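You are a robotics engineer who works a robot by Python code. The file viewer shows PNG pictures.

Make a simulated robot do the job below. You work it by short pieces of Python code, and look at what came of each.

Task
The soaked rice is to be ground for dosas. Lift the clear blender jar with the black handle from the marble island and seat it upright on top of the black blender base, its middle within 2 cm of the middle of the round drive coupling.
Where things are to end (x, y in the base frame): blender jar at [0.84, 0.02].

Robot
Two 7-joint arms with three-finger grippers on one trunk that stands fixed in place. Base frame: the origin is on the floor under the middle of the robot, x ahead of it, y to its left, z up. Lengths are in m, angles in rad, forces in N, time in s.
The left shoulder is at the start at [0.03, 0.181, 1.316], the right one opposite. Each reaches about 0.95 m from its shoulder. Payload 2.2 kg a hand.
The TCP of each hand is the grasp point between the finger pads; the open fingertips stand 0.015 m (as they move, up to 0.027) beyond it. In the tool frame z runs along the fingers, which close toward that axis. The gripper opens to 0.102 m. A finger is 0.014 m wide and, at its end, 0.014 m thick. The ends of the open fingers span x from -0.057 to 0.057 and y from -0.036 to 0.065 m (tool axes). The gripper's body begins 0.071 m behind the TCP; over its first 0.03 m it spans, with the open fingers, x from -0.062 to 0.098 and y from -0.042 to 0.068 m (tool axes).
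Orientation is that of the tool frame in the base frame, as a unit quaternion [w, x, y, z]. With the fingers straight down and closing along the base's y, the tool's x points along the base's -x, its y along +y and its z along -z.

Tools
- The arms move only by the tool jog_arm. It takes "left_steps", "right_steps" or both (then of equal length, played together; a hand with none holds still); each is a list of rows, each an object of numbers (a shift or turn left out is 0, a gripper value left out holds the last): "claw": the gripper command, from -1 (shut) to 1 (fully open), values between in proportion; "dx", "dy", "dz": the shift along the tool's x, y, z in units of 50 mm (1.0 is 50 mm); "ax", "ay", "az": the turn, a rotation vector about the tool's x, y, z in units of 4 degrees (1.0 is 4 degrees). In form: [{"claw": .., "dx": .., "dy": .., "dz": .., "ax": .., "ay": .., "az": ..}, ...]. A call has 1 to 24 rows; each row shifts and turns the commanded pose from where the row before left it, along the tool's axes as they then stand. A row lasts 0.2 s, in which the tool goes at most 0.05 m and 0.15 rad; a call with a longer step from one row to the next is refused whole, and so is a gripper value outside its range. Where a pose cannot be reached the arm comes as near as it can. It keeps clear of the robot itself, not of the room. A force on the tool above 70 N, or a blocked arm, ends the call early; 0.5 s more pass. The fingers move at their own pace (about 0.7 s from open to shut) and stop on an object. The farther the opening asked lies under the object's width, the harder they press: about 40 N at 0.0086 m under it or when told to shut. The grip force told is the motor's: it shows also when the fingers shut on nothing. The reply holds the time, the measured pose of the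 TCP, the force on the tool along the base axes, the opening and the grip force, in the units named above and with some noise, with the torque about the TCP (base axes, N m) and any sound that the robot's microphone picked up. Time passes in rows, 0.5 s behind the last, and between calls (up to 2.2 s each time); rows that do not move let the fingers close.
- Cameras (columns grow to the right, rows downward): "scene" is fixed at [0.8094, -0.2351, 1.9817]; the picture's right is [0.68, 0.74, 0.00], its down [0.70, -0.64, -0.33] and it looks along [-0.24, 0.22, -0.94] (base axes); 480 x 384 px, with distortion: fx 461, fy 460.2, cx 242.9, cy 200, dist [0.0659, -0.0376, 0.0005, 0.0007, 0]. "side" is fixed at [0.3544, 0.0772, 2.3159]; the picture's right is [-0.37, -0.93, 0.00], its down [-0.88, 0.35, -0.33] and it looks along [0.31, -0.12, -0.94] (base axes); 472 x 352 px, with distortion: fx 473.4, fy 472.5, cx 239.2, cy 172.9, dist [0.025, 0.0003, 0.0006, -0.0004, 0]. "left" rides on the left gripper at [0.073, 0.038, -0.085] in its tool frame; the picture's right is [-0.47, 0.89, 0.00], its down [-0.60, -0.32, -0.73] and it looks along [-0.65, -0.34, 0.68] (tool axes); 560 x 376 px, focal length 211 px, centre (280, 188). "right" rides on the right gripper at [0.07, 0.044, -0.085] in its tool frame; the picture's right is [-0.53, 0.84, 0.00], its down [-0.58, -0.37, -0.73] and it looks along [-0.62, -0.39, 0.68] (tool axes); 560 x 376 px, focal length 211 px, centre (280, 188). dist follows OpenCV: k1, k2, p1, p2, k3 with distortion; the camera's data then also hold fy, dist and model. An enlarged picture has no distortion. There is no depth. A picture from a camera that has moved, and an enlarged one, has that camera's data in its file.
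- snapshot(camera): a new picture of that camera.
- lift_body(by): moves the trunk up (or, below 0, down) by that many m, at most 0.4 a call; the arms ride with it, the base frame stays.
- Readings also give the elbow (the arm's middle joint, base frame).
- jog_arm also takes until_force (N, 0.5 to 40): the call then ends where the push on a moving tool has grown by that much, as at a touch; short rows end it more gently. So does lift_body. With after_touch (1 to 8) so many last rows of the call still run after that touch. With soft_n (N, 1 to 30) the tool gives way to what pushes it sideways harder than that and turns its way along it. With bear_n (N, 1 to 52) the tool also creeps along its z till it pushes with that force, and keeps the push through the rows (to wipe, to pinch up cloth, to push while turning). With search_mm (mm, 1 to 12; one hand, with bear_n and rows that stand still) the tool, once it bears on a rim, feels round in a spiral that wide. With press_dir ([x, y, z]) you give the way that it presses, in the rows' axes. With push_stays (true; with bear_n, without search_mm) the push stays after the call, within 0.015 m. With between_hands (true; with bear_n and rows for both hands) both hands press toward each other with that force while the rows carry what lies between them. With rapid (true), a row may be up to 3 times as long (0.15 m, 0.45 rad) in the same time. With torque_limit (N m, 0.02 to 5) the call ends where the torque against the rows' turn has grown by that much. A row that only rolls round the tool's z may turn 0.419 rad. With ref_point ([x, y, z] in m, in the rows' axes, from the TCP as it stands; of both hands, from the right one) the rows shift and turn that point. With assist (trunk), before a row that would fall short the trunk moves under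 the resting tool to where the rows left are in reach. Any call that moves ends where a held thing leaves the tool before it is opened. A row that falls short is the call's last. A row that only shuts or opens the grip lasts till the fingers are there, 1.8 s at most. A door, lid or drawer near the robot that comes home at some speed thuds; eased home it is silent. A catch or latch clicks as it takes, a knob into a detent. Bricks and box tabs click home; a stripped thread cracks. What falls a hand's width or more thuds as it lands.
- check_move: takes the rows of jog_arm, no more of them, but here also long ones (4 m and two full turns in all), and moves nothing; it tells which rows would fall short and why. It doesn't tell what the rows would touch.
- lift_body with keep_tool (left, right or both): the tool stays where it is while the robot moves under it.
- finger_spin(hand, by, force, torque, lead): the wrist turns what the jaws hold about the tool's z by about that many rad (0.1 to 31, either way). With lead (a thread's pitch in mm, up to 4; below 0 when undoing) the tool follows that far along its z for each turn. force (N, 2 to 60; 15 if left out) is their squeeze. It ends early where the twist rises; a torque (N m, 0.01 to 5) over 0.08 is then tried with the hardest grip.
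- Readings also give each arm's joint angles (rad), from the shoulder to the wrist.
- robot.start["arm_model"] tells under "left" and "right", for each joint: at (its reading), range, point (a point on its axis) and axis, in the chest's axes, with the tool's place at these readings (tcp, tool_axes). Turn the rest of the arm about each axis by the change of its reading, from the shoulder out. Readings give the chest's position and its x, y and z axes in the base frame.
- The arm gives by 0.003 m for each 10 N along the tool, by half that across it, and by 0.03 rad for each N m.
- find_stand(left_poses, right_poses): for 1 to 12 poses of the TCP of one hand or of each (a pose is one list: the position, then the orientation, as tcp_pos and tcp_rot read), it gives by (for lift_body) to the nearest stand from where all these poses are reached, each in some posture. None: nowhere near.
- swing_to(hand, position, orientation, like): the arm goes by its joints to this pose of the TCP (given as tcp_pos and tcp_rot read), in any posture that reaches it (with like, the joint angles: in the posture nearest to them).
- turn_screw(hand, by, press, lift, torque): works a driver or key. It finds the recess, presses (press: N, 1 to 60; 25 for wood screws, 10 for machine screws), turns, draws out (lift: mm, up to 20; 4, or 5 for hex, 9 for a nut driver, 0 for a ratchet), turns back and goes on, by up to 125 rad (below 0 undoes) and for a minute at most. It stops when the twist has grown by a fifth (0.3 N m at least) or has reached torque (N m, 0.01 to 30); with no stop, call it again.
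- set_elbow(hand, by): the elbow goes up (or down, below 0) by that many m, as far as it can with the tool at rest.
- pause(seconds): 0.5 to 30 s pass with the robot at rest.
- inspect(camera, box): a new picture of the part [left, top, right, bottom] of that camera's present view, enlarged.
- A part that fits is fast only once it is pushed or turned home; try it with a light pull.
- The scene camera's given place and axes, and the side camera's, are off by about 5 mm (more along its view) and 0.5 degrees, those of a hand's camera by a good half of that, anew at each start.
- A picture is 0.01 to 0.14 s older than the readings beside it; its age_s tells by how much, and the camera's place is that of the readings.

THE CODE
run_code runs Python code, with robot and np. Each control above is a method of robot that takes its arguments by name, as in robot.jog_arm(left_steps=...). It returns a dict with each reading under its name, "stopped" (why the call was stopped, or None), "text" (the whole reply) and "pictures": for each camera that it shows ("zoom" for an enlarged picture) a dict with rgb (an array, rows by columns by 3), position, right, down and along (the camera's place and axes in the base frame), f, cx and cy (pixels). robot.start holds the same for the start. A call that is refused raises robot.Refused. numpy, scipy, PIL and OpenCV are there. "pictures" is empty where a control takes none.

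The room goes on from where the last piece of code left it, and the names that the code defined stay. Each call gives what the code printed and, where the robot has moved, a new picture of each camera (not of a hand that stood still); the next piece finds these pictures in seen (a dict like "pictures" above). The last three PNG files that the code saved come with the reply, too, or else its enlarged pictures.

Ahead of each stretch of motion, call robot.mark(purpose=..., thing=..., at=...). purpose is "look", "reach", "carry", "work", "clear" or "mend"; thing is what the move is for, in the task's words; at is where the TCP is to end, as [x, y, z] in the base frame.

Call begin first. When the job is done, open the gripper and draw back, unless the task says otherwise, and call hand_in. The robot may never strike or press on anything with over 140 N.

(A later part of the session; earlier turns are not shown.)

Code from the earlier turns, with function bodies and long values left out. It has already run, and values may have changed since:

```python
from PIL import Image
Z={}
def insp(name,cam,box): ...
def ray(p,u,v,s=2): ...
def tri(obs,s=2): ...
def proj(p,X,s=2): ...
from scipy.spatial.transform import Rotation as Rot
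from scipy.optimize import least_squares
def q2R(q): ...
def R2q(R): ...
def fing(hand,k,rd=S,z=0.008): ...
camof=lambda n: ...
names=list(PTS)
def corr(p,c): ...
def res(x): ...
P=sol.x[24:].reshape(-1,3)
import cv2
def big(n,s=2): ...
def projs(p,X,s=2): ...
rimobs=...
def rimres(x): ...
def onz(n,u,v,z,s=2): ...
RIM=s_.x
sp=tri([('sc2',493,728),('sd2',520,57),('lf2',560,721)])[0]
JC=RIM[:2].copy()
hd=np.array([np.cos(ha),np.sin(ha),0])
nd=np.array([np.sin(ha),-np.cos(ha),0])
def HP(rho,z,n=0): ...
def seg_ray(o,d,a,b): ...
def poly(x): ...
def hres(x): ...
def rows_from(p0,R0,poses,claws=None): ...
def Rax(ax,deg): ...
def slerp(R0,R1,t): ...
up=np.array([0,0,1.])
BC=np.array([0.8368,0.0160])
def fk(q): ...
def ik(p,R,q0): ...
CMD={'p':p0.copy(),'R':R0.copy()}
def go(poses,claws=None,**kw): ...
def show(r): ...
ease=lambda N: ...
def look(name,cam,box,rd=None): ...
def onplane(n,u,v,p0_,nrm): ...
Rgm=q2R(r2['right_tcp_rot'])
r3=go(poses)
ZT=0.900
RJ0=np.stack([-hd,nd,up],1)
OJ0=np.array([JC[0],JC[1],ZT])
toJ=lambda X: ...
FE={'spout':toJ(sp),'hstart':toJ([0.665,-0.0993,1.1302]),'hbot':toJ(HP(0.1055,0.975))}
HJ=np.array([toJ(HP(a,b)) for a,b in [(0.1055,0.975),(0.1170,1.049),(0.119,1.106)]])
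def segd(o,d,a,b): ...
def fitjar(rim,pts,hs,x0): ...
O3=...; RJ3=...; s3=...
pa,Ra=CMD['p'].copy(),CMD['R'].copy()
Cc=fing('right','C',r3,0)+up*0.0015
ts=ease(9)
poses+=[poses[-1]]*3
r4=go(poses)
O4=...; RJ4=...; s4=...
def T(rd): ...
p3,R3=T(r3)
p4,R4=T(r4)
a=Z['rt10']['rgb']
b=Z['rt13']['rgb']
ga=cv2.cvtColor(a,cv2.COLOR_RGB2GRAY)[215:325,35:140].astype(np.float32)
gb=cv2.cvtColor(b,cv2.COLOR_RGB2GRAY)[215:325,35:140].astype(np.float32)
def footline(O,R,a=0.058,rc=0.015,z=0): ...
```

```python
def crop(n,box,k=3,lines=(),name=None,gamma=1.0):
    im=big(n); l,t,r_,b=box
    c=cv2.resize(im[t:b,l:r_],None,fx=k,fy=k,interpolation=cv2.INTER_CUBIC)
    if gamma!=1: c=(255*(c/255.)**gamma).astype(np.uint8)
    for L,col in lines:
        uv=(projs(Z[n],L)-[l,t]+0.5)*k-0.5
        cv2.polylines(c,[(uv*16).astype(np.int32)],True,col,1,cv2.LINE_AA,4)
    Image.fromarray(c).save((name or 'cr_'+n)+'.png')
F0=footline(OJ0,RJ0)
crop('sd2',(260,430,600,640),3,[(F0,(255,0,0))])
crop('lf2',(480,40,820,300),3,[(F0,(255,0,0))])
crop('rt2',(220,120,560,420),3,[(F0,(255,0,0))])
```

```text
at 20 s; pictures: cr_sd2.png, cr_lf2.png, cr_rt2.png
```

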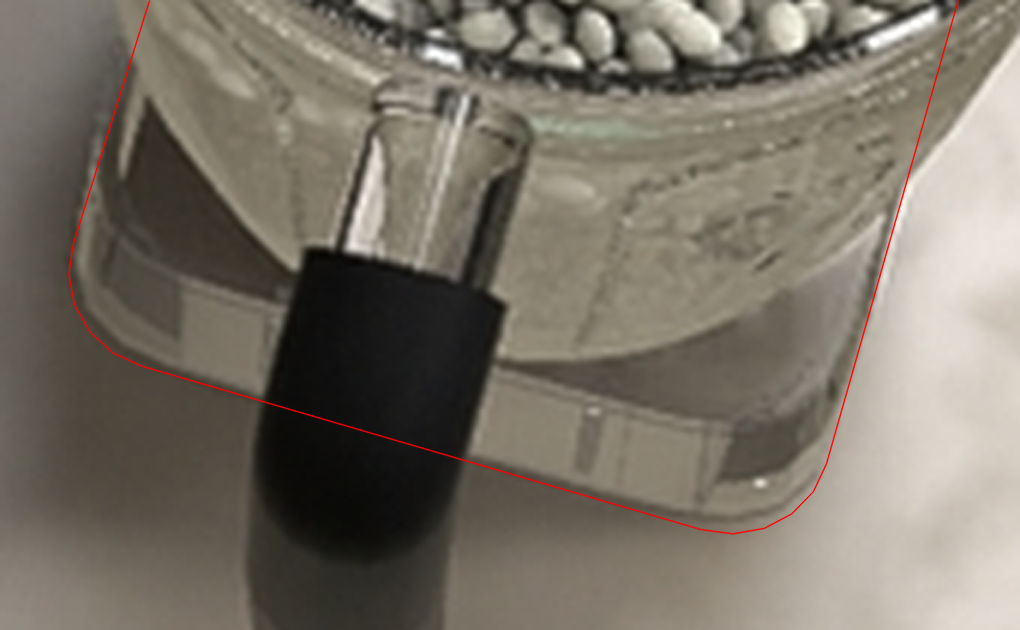

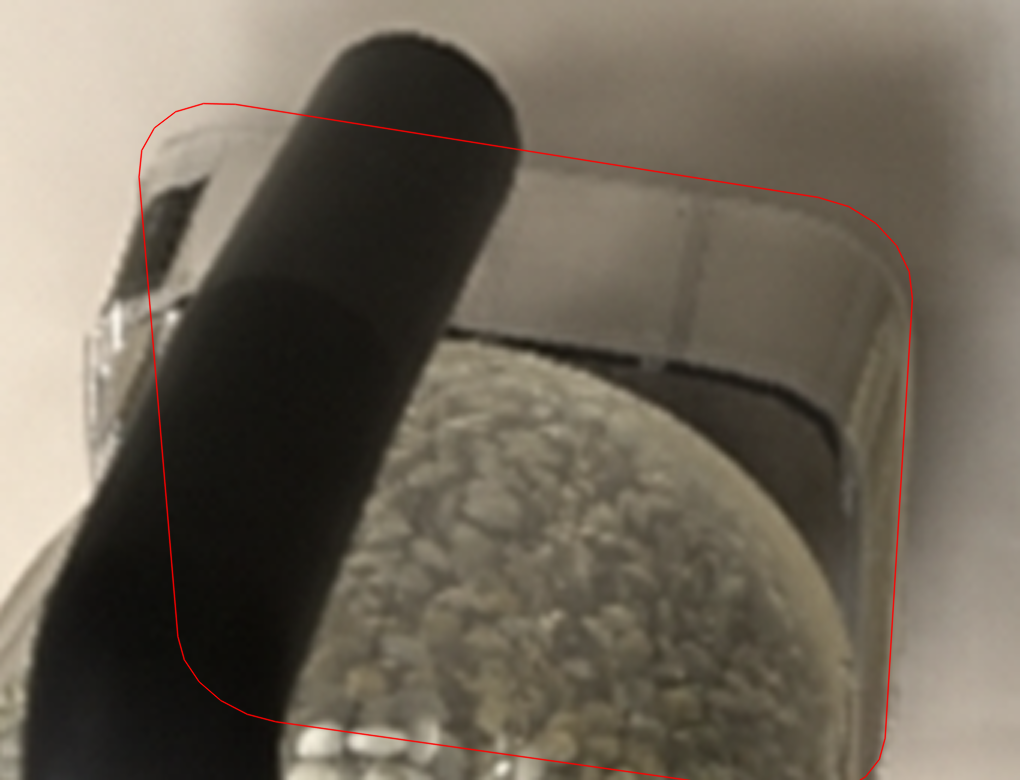

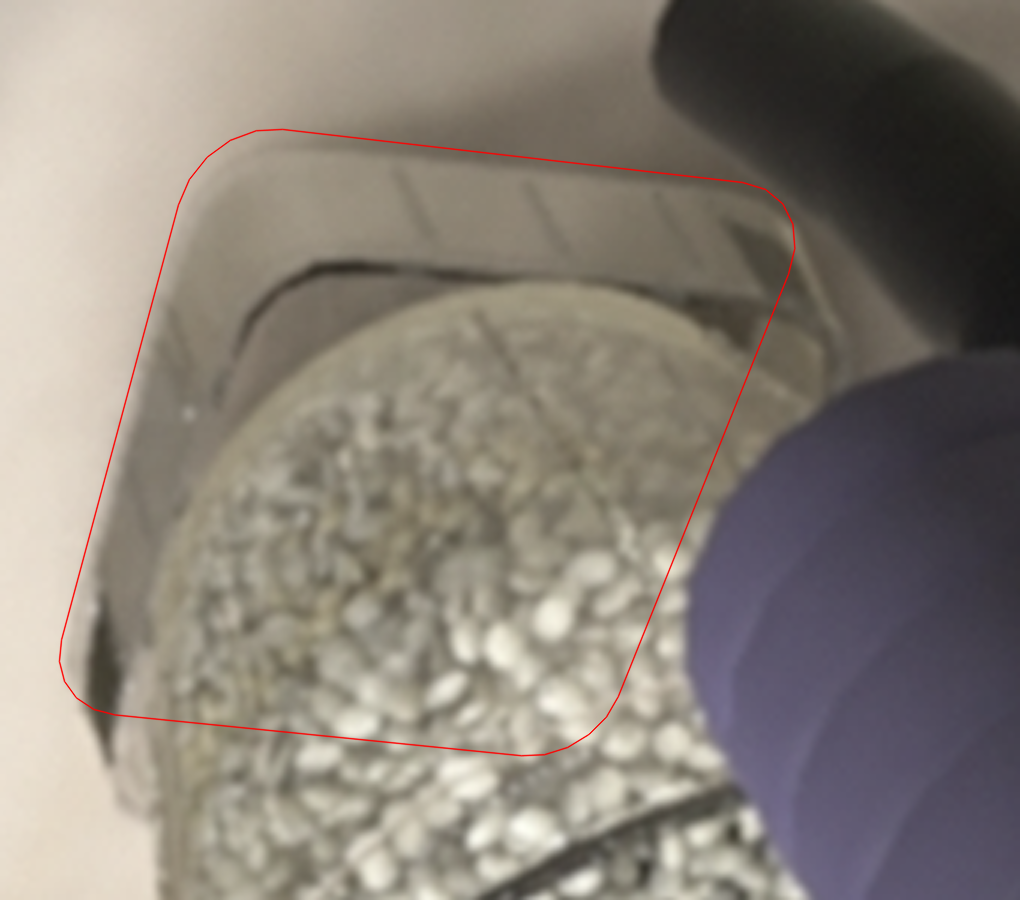

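```python
def unc(box,k,pts): return [((u+0.5)/k-0.5+box[0],(v+0.5)/k-0.5+box[1]) for u,v in pts]
def sdf(X,a,rc):
    q=np.abs(X[:2])-(a-rc); return np.linalg.norm(np.maximum(q,0))+min(max(q),0)-rc
fo={'sd2':unc((260,430),3,[(80,290),(110,345),(180,372),(250,392),(480,458),(600,492),(720,520),(790,505),(822,460)]),
'lf2':unc((480,40),3,[(170,135),(220,124),(280,125),(540,163),(680,187),(800,208),(870,245),(905,300)]),
'rt2':unc((220,120),3,[(300,142),(450,153),(600,172),(740,193),(235,160),(190,220),(165,310)]),
'rt6':[(490,140),(400,245),(330,325),(272,410),(266,450),(290,495),(380,575),(470,652)]}
def f(x):
    R=Rax(up,x[3]); O=np.array([x[0],x[1],x[2]]); r=[]
    for n,L in fo.items():
        for u,v in L: r.append(sdf(R.T@(onz(n,u,v,x[2])-O),x[4],x[5])/0.001)
    r+=list((x[:2]-JC)/0.001)
    return np.array(r)
sf=least_squares(f,[*JC,0.90,-38.4,0.057,0.016],x_scale=[.001,.001,.001,1,.001,.001]);print(sf.x,sf.fun.round(1))
```

```text
[  0.7431  -0.1625   0.9035 -38.8421   0.058    0.0176] [-0.   1.3  0.8  0.6  0.2 -0.1 -0.4  0.8 -0.  -0.2 -1.1 -0.2  0.7  0.6  0.4 -0.2 -0.3 -0.8  0.5  0.4 -0.2 -1.  -1.6 -1.7 -2.  -0.9  0.   0.2  0.9
  0.6  1.2  1.4  0.1 -0.1]
at 20 s; pictures: none, as the robot has not moved
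```

```python
ZT=0.903; FA,FR=0.0578,0.0175
RJ0=Rax(up,-38.6); OJ0=np.array([JC[0],JC[1],ZT])
FE={'spout':toJ(sp),'hstart':toJ([0.665,-0.0993,1.1302]),'hbot':toJ(tri([('sd2',377,640),('lf2',620,82),('rt2',468,128)])[0])}
def fitjar2(rim,pts,foot,x0,rimw=0.002):
    def f(x):
        R=Rot.from_rotvec(x[3:]).as_matrix()@RJ0; O=x[:3]; r=[]
        c=O+R@[0,0,RIM[2]-ZT]
        for n,L in rim.items():
            for u,v in L:
                X=onplane(n,u,v,c,R[:,2]); r.append((np.linalg.norm(X-c)-RIM[3])/rimw)
        for k,n,u,v in pts:
            o,d=ray(Z[n],u,v); X=O+R@FE[k]-o; r+=list((X-d*(X@d))/0.002)
        for n,L in foot.items():
            for u,v in L: r.append(sdf(R.T@(onplane(n,u,v,O,R[:,2])-O),FA,FR)/0.001)
        return np.array(r)
    s=least_squares(f,x0,loss='soft_l1',x_scale=[.001]*3+[.01]*3)
    R=Rot.from_rotvec(s.x[3:]).as_matrix()@RJ0
    print('origin',s.x[:3],'axis',R[:,2],'tilt about n,u',np.degrees(R[:,2]@-hd),np.degrees(R[:,2]@nd),'yaw',np.degrees(np.arctan2(R[1,0],R[0,0])),'rms',np.sqrt(np.mean(s.fun**2)))
    return s.x[:3],R,s
_=fitjar2(rimobs,[('spout','sc2',493,728),('spout','sd2',520,57),('hstart','sc2',446,128),('hstart','sd2',394,517),('hstart','lf2',534,351),('hbot','lf2',620,82)],{k:fo[k] for k in('sd2','lf2')},np.array([*OJ0,0,0,0]))
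O4,RJ4,s4=fitjar2({'sc10':[(221,480),(698,475),(450,220),(280,300),(625,295),(265,612),(660,615)],'sd10':[(261,262),(634,265),(450,438),(320,385),(570,402),(320,130),(590,150)],'lf5':[(339,530),(380,460),(480,445),(600,457),(690,505),(728,585),(690,656),(385,622)]},
 [('spout','sc10',483,741),('spout','sd10',492,65),('hstart','sc10',432,160),('hstart','sd10',381,497),('hstart','lf5',527,378),('hbot','lf5',607,135)],
 {'sd11':[(143,165),(158,205),(200,233),(270,255),(470,309),(560,332),(640,346),(685,338)],'lf6':[(300,222),(340,216),(380,220),(570,243),(680,259),(780,275),(835,300),(858,345)]},np.array([*O4,0,0,0]))
print(s4.fun.round(1))
print('COM lever from torque: along u',(np.array(r4['right_torque'])@nd)/16.76,'along n',(np.array(r4['right_torque'])@hd)/16.76*-1)
print('jar axis from TCP at z+0.11: u',(O4+RJ4[:,2]*0.11-p4)@-hd,'n',(O4+RJ4[:,2]*0.11-p4)@nd)
for k in 'ABC':
    X=RJ4.T@(fing('right',k,r4,0)-O4); print(k,'rho',-X[0],'z',X[2]+ZT,'n',X[1])
# pad height from side view of posts
for nm,u,v,P_ in [('p1 top',712,325,P[names.index('p1')]),('p1 foot',595,325,P[names.index('p1')])]:
    o,d=ray(Z['rt7'],u,v); t=((P_[:2]-o[:2])@d[:2])/(d[:2]@d[:2]); print(nm,o+d*(t-0.01))
```

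```text
origin [ 0.743  -0.1623  0.9034] axis [-0.0004 -0.      1.    ] tilt about n,u -0.01607030324216028 -0.013107728747095707 yaw -38.37711565739406 rms 0.5254065110976212
origin [ 0.749  -0.1693  0.9471] axis [-0.0134  0.0189  0.9997] tilt about n,u -1.2733543508539087 0.37322025030774597 yaw -37.70588790592615 rms 1.0164122291880848
[-0.1  0.3 -0.6 -0.4 -1.   1.   2.3 -0.8 -0.6 -0.3 -1.1  0.5 -0.5 -0.5 -0.7  1.7  0.4  2.8  3.   0.3  0.2  0.4  1.1  1.1  0.   0.2 -0.7  0.3  0.1
  0.5  0.1  0.4  0.4  0.  -0.6 -0.6  0.1 -0.6  0.2 -0.4 -0.3  0.9  1.2  1.7  1.5  1.1  0.5  1.4 -0.8 -1.8 -1.6 -0.9 -1.  -1.4 -0.   0.3]
COM lever from torque: along u 0.12001309513017684 along n 0.00156922157336826
jar axis from TCP at z+0.11: u 0.1304470534656222 n -0.002199716081735316
A rho 0.14891329513559076 z 1.1086920156767657 n 0.00345805765130047
B rho 0.13679975805911604 z 1.0599451935114301 n 0.0035557729418896904
C rho 0.10064564964377962 z 1.0948065557897033 n 0.002803533089784317
p1 top [0.7746 0.0096 1.1224]
p1 foot [0.7749 0.0089 1.0995]
at 20 s; pictures: none, as the robot has not moved
```

```python
from scipy.interpolate import BSpline
RJd=Rax(up,-45.0)
def cmd_for(O,R,Oc,Rc,pc,Rcmd):
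    D=R@Rc.T; return (O+D@(pc-Oc),D@Rcmd)
cp=np.array([O4,[O4[0],O4[1],1.04],[O4[0],O4[1],1.135],[O4[0]+0.004,O4[1]+0.008,1.168],[0.795,-0.075,1.170],[BC[0],BC[1],1.168],[BC[0],BC[1],1.137]])
k=3;n=len(cp);kn=np.concatenate([[0]*k,np.linspace(0,1,n-k+1),[1]*k]);sp_=BSpline(kn,cp,k)
uu=np.linspace(0,1,2000);XX=sp_(uu);ss=np.concatenate([[0],np.cumsum(np.linalg.norm(np.diff(XX,axis=0),axis=1))])
ts=ease(24)
Os=[np.array([np.interp(t*ss[-1],ss,XX[:,i]) for i in range(3)]) for t in ts]
RJup=Rax(up,-37.7)
poses=[]
for O,t in zip(Os,ts):
    s1=min(1,t/0.3); s2=np.clip((t-0.35)/0.55,0,1); s2=(1-np.cos(np.pi*s2))/2
    R=Rax(up,-7.3*s2)@slerp(RJ4,RJup,s1)
    poses.append(cmd_for(O,R,O4,RJ4,CMD['p'],CMD['R']))
    F=footline(O,R,FA,FR); Fb=(F-np.array([*BC,0]))@RJd
    print(O,'foot edge to base centre',(-Fb[:,1].max()).round(3))
print(robot.check_move(right_steps=rows_from(CMD['p'],CMD['R'],poses))['text'])
```

```text
[ 0.749  -0.1693  0.9489] foot edge to base centre 0.131
[ 0.749  -0.1693  0.9543] foot edge to base centre 0.131
[ 0.749  -0.1693  0.9632] foot edge to base centre 0.131
[ 0.749  -0.1693  0.9754] foot edge to base centre 0.131
[ 0.749  -0.1693  0.9907] foot edge to base centre 0.131
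[ 0.749  -0.1693  1.0089] foot edge to base centre 0.131
[ 0.7491 -0.1693  1.0296] foot edge to base centre 0.131
[ 0.7491 -0.1692  1.0526] foot edge to base centre 0.13
[ 0.7492 -0.169   1.0773] foot edge to base centre 0.13
[ 0.7495 -0.1685  1.1034] foot edge to base centre 0.13
[ 0.7501 -0.1671  1.1304] foot edge to base centre 0.129
[ 0.7541 -0.1591  1.1559] foot edge to base centre 0.121
[ 0.7651 -0.1365  1.1659] foot edge to base centre 0.098
[ 0.7768 -0.1122  1.1684] foot edge to base centre 0.073
[ 0.788  -0.0887  1.1691] foot edge to base centre 0.049
[ 0.7986 -0.0663  1.1692] foot edge to base centre 0.027
[ 0.8083 -0.0455  1.1688] foot edge to base centre 0.005
[ 0.8171 -0.0268  1.1674] foot edge to base centre -0.014
[ 0.8246 -0.0105  1.1644] foot edge to base centre -0.03
[0.8306 0.0026 1.1592] foot edge to base centre -0.044
[0.8346 0.0113 1.1518] foot edge to base centre -0.053
[0.8364 0.0151 1.1441] foot edge to base centre -0.057
[0.8368 0.0159 1.1388] foot edge to base centre -0.058
[0.8368 0.016  1.137 ] foot edge to base centre -0.058
every row is in reach
at 22 s; pictures: scene, side
```

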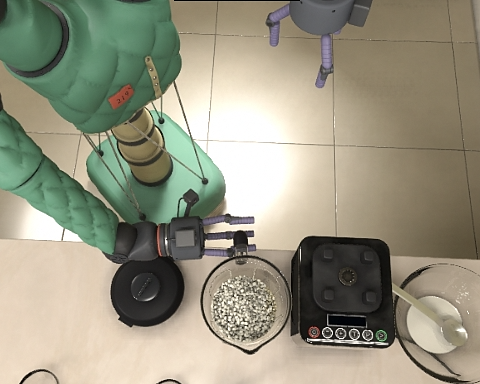

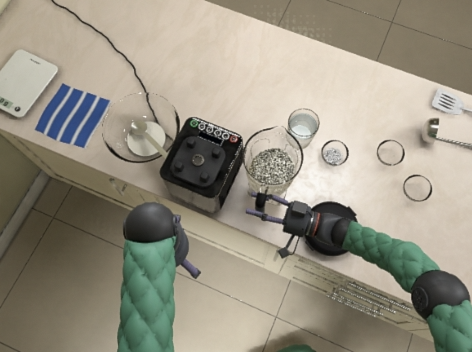

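```python
robot.mark(purpose='carry',thing='blender jar',at=[float(a) for a in poses[-1][0]-up*0.038])
r5=go(poses)
p5,R5=T(r5)
O5p=p5+R5@R4.T@(O4-p4); RJ5p=R5@R4.T@RJ4; print('pred',O5p,RJ5p[:,2],np.degrees(np.arctan2(RJ5p[1,0],RJ5p[0,0])))
look('rt14','right',[0,0,560,376],r5); look('sc11','scene',[295,205,445,375]); look('sd12','side',[140,90,250,225]); look('lf7','left',[235,150,345,230]); look('rt15','right',[0,150,130,360],r5)
g1=cv2.cvtColor(Z['rt14']['rgb'],cv2.COLOR_RGB2GRAY)[215:325,35:140].astype(np.float32)
print('shift in hand camera',cv2.phaseCorrelate(gb,g1,cv2.createHanningWindow(ga.shape[::-1],cv2.CV_32F)))
for n in ['sc11','sd12','lf7']:
    im=big(n); 
    cv2.polylines(im,[projs(Z[n],footline(O5p,RJ5p,FA,FR)).astype(np.int32)],True,(255,0,0),1)
    c=O5p+RJ5p@[0,0,RIM[2]-ZT]; th=np.linspace(0,2*np.pi,80)
    cv2.polylines(im,[projs(Z[n],c+RIM[3]*(np.outer(np.cos(th),RJ5p[:,0])+np.outer(np.sin(th),RJ5p[:,1]))).astype(np.int32)],True,(0,255,0),1)
    Image.fromarray(im).save('ov_'+n+'.png')
```

```text
stopped None clock 27.7
right_tcp_pos [0.7473, 0.1102, 1.3211]
right_tcp_rot [0.502, 0.009, 0.704, 0.502]
right_contact_force [-0.6, -0.1, -16.1]
right_torque [1.4, 1.38, 0.02]
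right_width 0.044
right_gripper_force 39.8
right_joint angles [-0.227, 0.429, 1.052, 0.764, 2.201, 0.639, -1.897]
right_elbow [0.293, -0.1758, 1.4753]
chest position [0.0067, 0.0002, 1.3136]
pos err [-0.      0.0014 -0.0039] rot err deg [2.429  2.2291 0.1458]
pred [0.8373 0.0166 1.137 ] [-0.0057  0.0022  1.    ] -44.862764876607024
shift in hand camera ((-0.41489540008581827, 1.2710314510958156), 0.8735763408519603)
at 28 s; pictures: scene, right, side, ov_sc11.png, ov_sd12.png, ov_lf7.png
```

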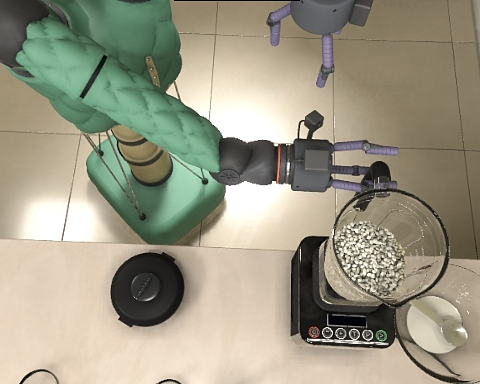

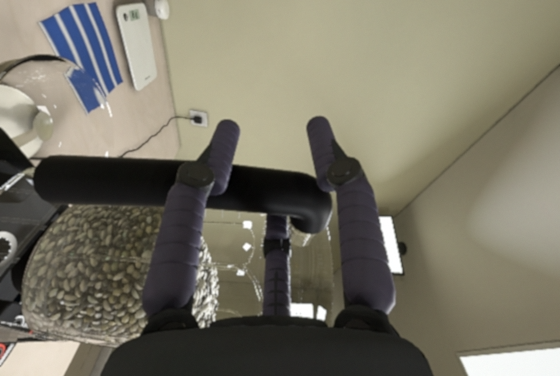

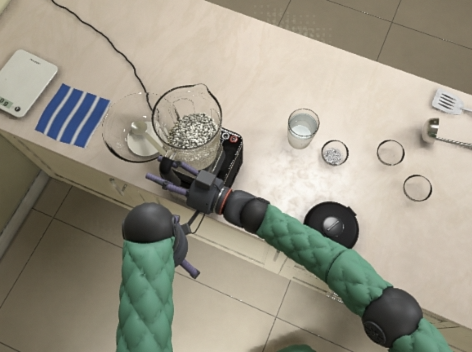

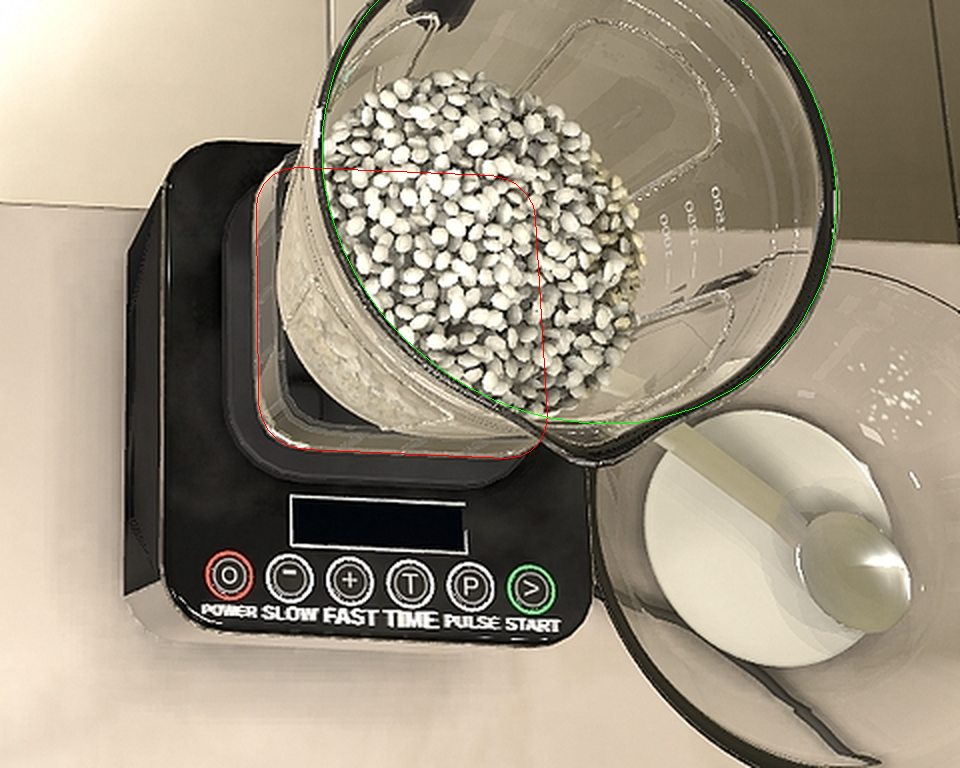

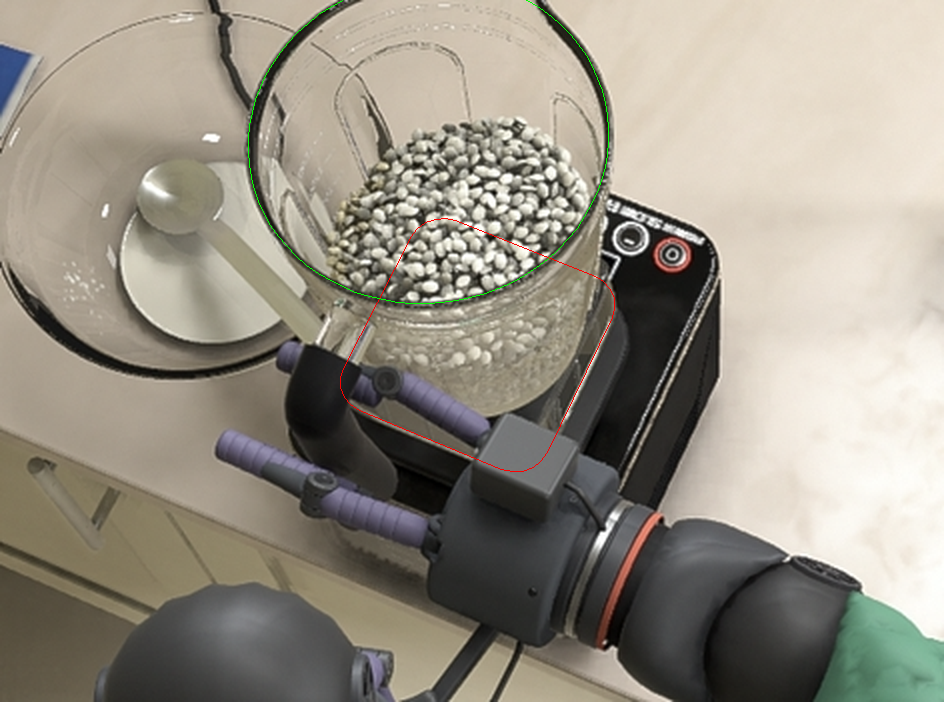

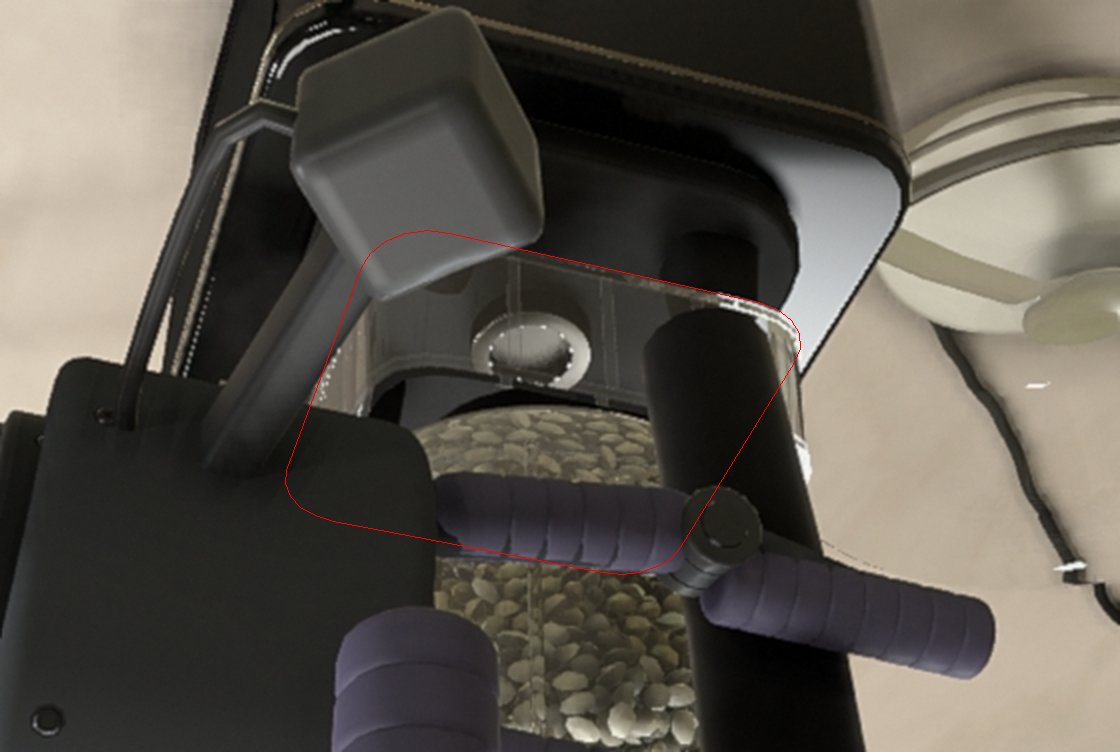

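```python
look('sc12','scene',[305,262,385,326]); look('sd13','side',[160,130,235,190])
def postlines(z,h):
    return [(footline(np.array([*BC,z])+RJd@[a*0.038,b*0.038,0],RJd,h,0.004),(0,255,255)) for a in(-1,1) for b in(-1,1)]
F5=footline(O5p,RJ5p,FA,FR)
crop('sc12',(0,0,960,768),1,[(F5,(255,0,0))]+postlines(1.1248,0.008),gamma=0.7)
crop('sd13',(0,0,944,702),1,[(F5,(255,0,0))]+postlines(1.1248,0.008),gamma=0.7)
crop('sc3',(280,70,760,540),2,[(footline(np.array([*BC,1.1015]),RJd,FA,FR),(255,0,0)),(footline(np.array([*BC,1.1015]),RJd,0.069,0.028),(0,255,0))]+postlines(1.1248,0.008)+postlines(1.1015,0.0125),gamma=0.55)
```

```text
at 31 s; pictures: cr_sc12.png, cr_sd13.png, cr_sc3.png
```

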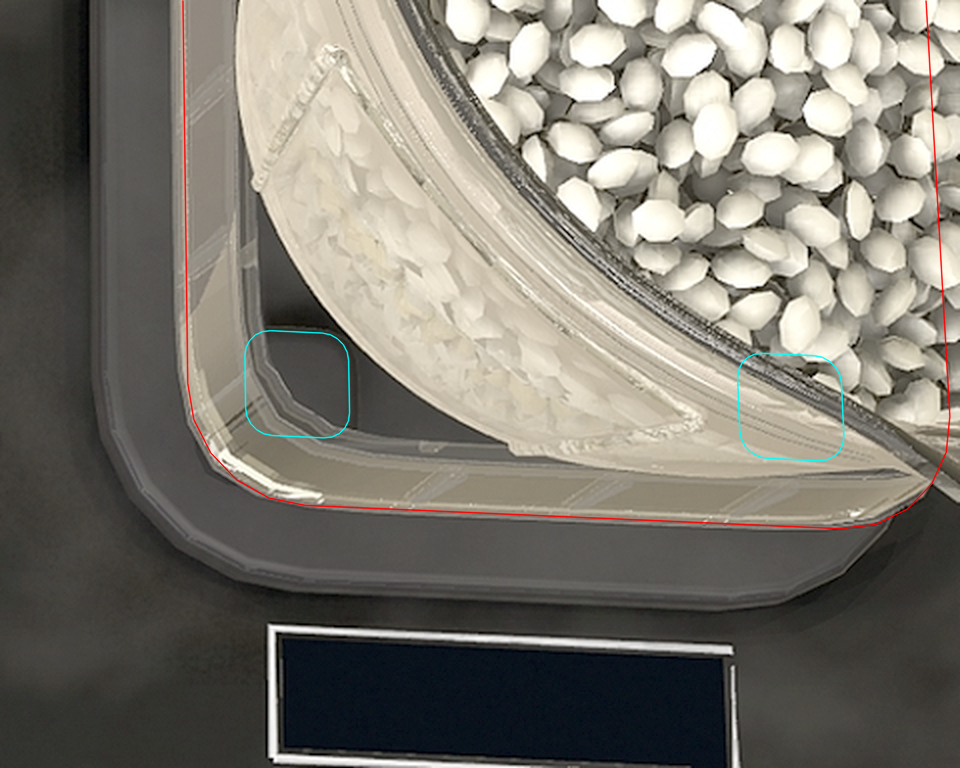

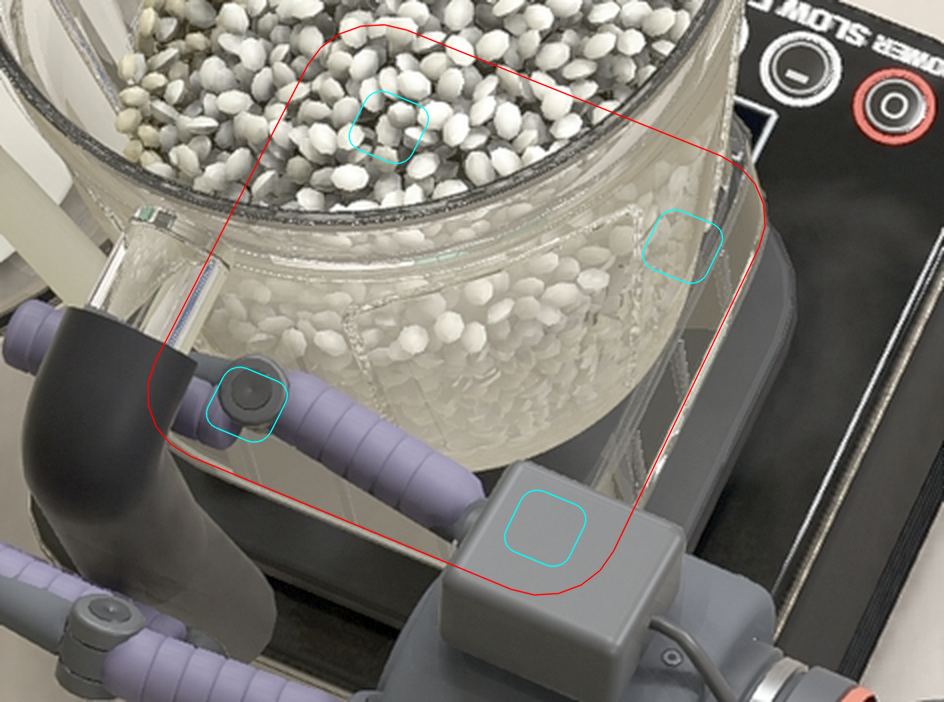

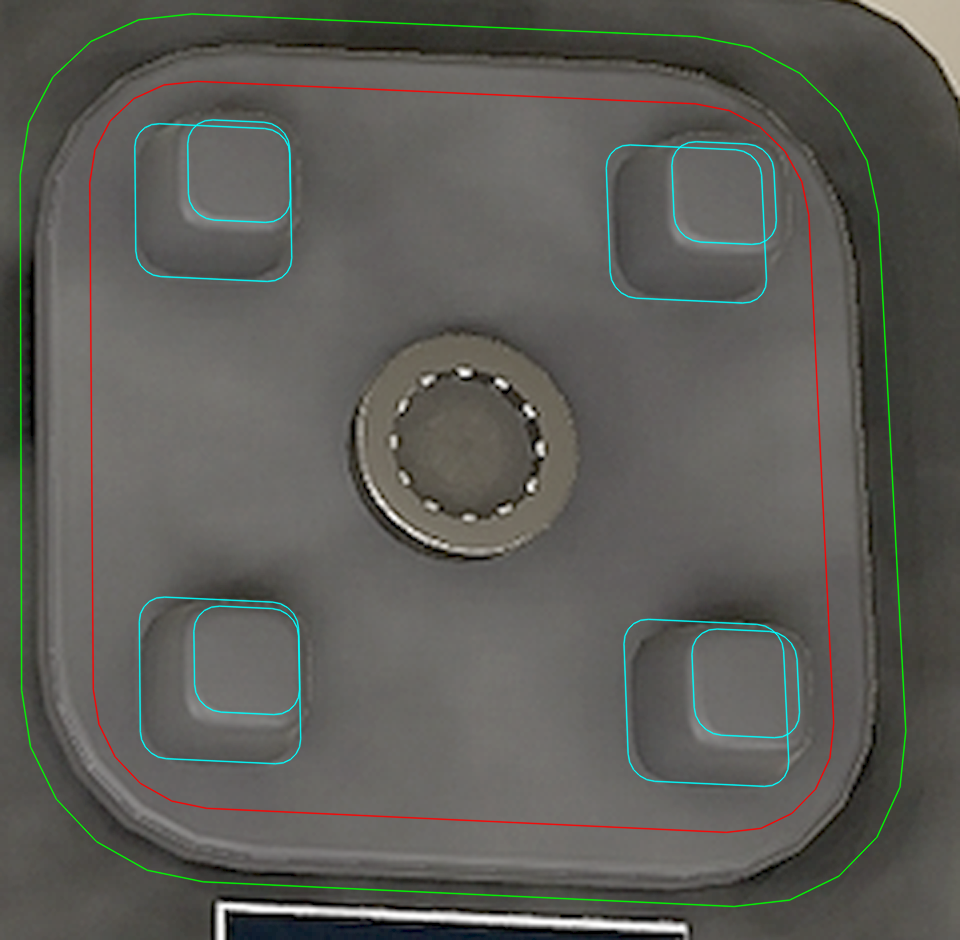

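```python
pa,Ra=CMD['p'].copy(),CMD['R'].copy()
nd2=RJd[:,1]; u2=RJd[:,0]
zs_=[0.003,0.008,0.013,0.018,0.023,0.027,0.030,0.033,0.035,0.037,0.039,0.041,0.043]
poses=[(pa-up*z,Ra) for z in zs_]
robot.mark(purpose='carry',thing='blender jar',at=[0.747,0.110,1.285])
r6=go(poses,until_force=6); print(r6['text'])
p6,R6=T(r6)
O6p=p6+R6@R4.T@(O4-p4); RJ6p=R6@R4.T@RJ4; print('pred',O6p,RJ6p[:,2],np.degrees(np.arctan2(RJ6p[1,0],RJ6p[0,0])))
look('rt16','right',[0,0,560,376],r6); look('sc13','scene',[305,262,385,326]); look('sd14','side',[140,80,250,215]); look('lf8','left',[255,160,335,220])
F6=footline(np.array([*BC,1.1015]),RJd,FA,FR)
for n in ['sc13','sd14','lf8']:
    crop(n,(0,0,1120,768),1,[(F6,(255,0,0))],gamma=0.7)
```

```text
stopped None clock 33.6
right_tcp_pos [0.7476, 0.111, 1.2856]
right_tcp_rot [0.506, 0.002, 0.703, 0.5]
right_contact_force [-3.3, 2.6, -3.6]
right_torque [1.17, 1.31, -0.09]
right_width 0.044
right_gripper_force 40.0
right_joint angles [-0.206, 0.496, 1.077, 0.719, 2.222, 0.682, -1.955]
right_elbow [0.2989, -0.171, 1.4541]
chest position [0.0052, 0.0009, 1.314]
pos err [0.0003 0.0022 0.0036] rot err deg [1.9131 1.4536 0.3709]
clock: 33.6
left_tcp_pos: [0.551, 0.1468, 1.3989]
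left_tcp_rot: [-0.002, 0.0, 1.0, 0.0]
left_contact_force: [0.5, -0.5, 0.8]
left_torque: [-0.01, -0.02, -0.02]
left_width: 0.0999
left_gripper_force: 0.0
left_joint angles: [-0.269, 0.447, -0.035, 1.388, -0.34, 1.445, 0.328]
left_elbow: [0.2119, 0.2457, 1.6394]
right_tcp_pos: [0.7476, 0.111, 1.2856]
right_tcp_rot: [0.506, 0.002, 0.703, 0.5]
right_contact_force: [-3.3, 2.6, -3.6]
right_torque: [1.17, 1.31, -0.09]
right_width: 0.044
right_gripper_force: 40.0
right_joint angles: [-0.206, 0.496, 1.077, 0.719, 2.222, 0.682, -1.955]
right_elbow: [0.2989, -0.171, 1.4541]
right joints allow a turn about the tool's z of: [5.236, -1.396]
trunk travel left (down, up): [-0.4, 0.14]
chest position: [0.0052, 0.0009, 1.314]
chest axes: [[1.0, 0.0001, -0.0038], [-0.0001, 1.0, -0.0007], [0.0038, 0.0007, 1.0]]
pred [0.8405 0.0161 1.1036] [-0.0193  0.011   0.9998] -44.6467578106567
at 34 s; pictures: scene, right, side, cr_sc13.png, cr_sd14.png, cr_lf8.png
```

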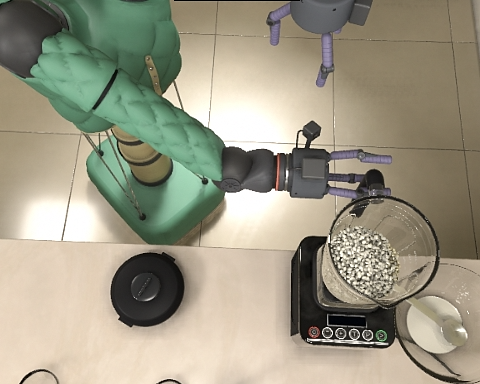

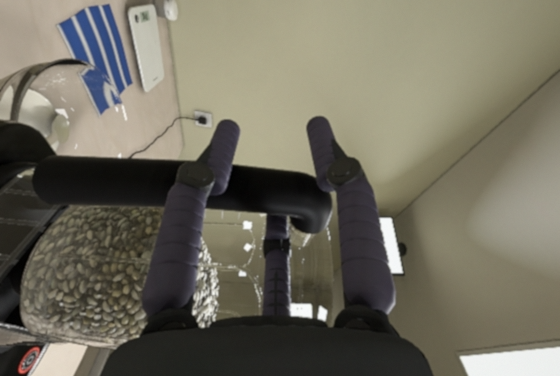

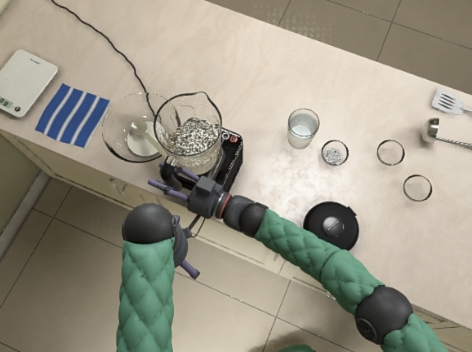

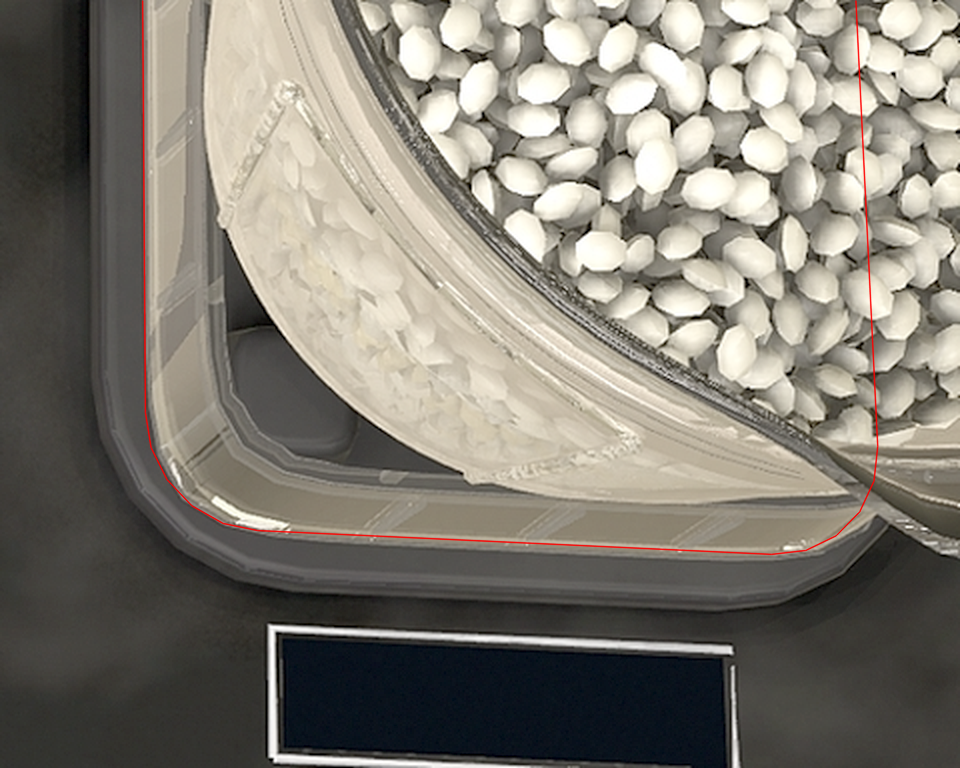

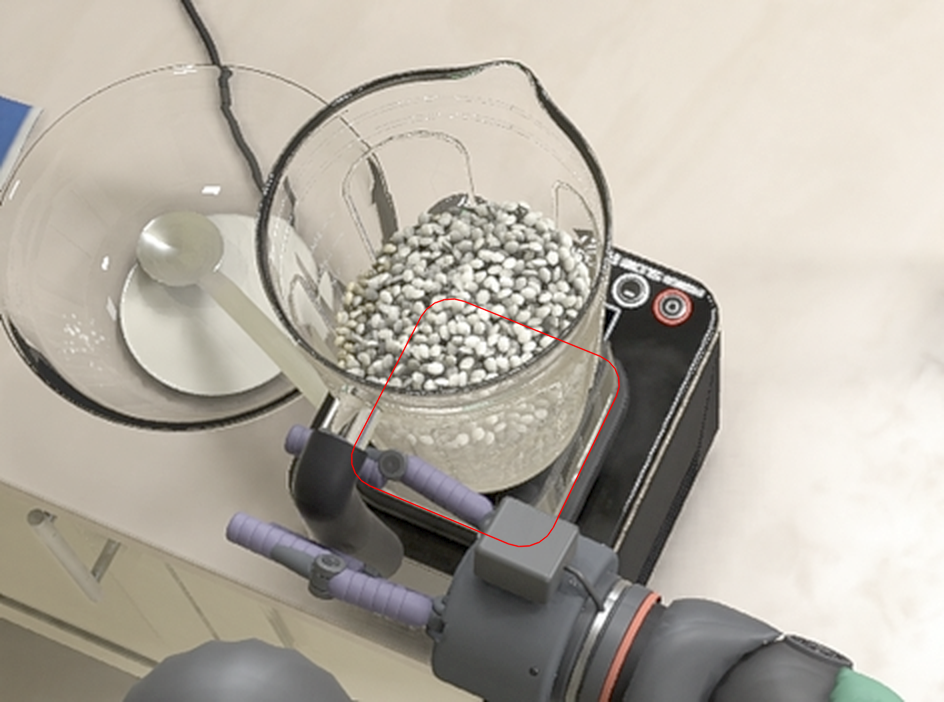

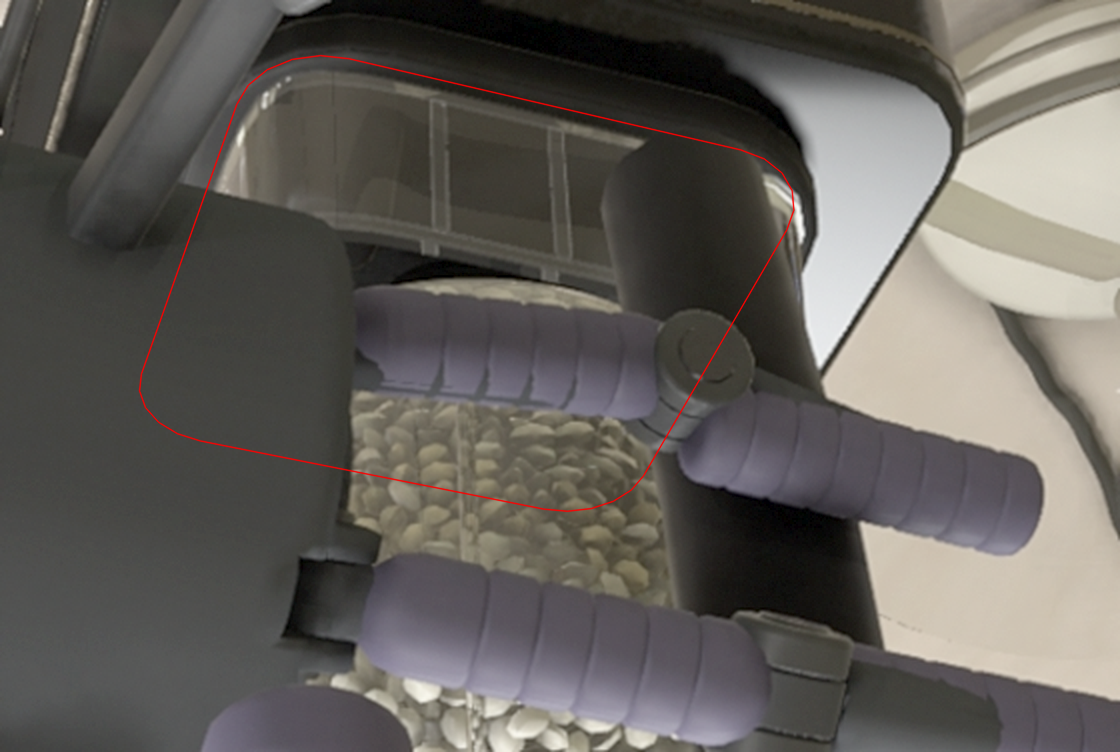

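```python
pa,Ra=CMD['p'].copy(),CMD['R'].copy()
poses=[(pa+up*0.001*t,Rax(nd2,4.0*t)@Ra) for t in ease(4)]
poses+=[poses[-1]]*2
claws=[None]*5+[0.28]
robot.mark(purpose='clear',thing='blender jar',at=[0.747,0.110,1.284])
r7=go(poses,claws)
p7,R7=T(r7)
Of=np.array([*BC,1.1015])
for k in 'ABC':
    X=RJd.T@(fing('right',k,r7,0)-Of); print(k,'rho',-X[0],'z',X[2]+ZT,'n',X[1])
look('rt17','right',[170,110,370,270],r7); look('sc14','scene',[300,150,450,330]); look('sd15','side',[140,80,250,215])
for n in ['rt17','sc14','sd15']: Image.fromarray(big(n)).save(n+'_x2.png')
```

```text
stopped None clock 36.5
right_tcp_pos [0.746, 0.11, 1.2826]
right_tcp_rot [0.498, 0.013, 0.704, 0.506]
right_contact_force [-0.8, 0.1, 0.2]
right_mean force [0.01, 0.33, 0.7]
right_torque [0.0, 0.01, 0.0]
right_width 0.0629
right_gripper_force 0.1
right_joint angles [-0.202, 0.496, 1.077, 0.726, 2.222, 0.686, -1.93]
right_elbow [0.302, -0.175, 1.4556]
chest position [0.0049, 0.0004, 1.314]
pos err [-0.0013  0.0012 -0.0004] rot err deg [ 0.1626 -0.0552  0.2773]
A rho 0.15713450207781707 z 1.111996358062661 n 0.0023101391240951167
B rho 0.14159921044471835 z 1.047237388958566 n 0.002681803555334414
C rho 0.09328628696728651 z 1.0930662529787731 n 0.0017962824199613191
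at 37 s; pictures: scene, right, side, rt17_x2.png, sc14_x2.png, sd15_x2.png
```

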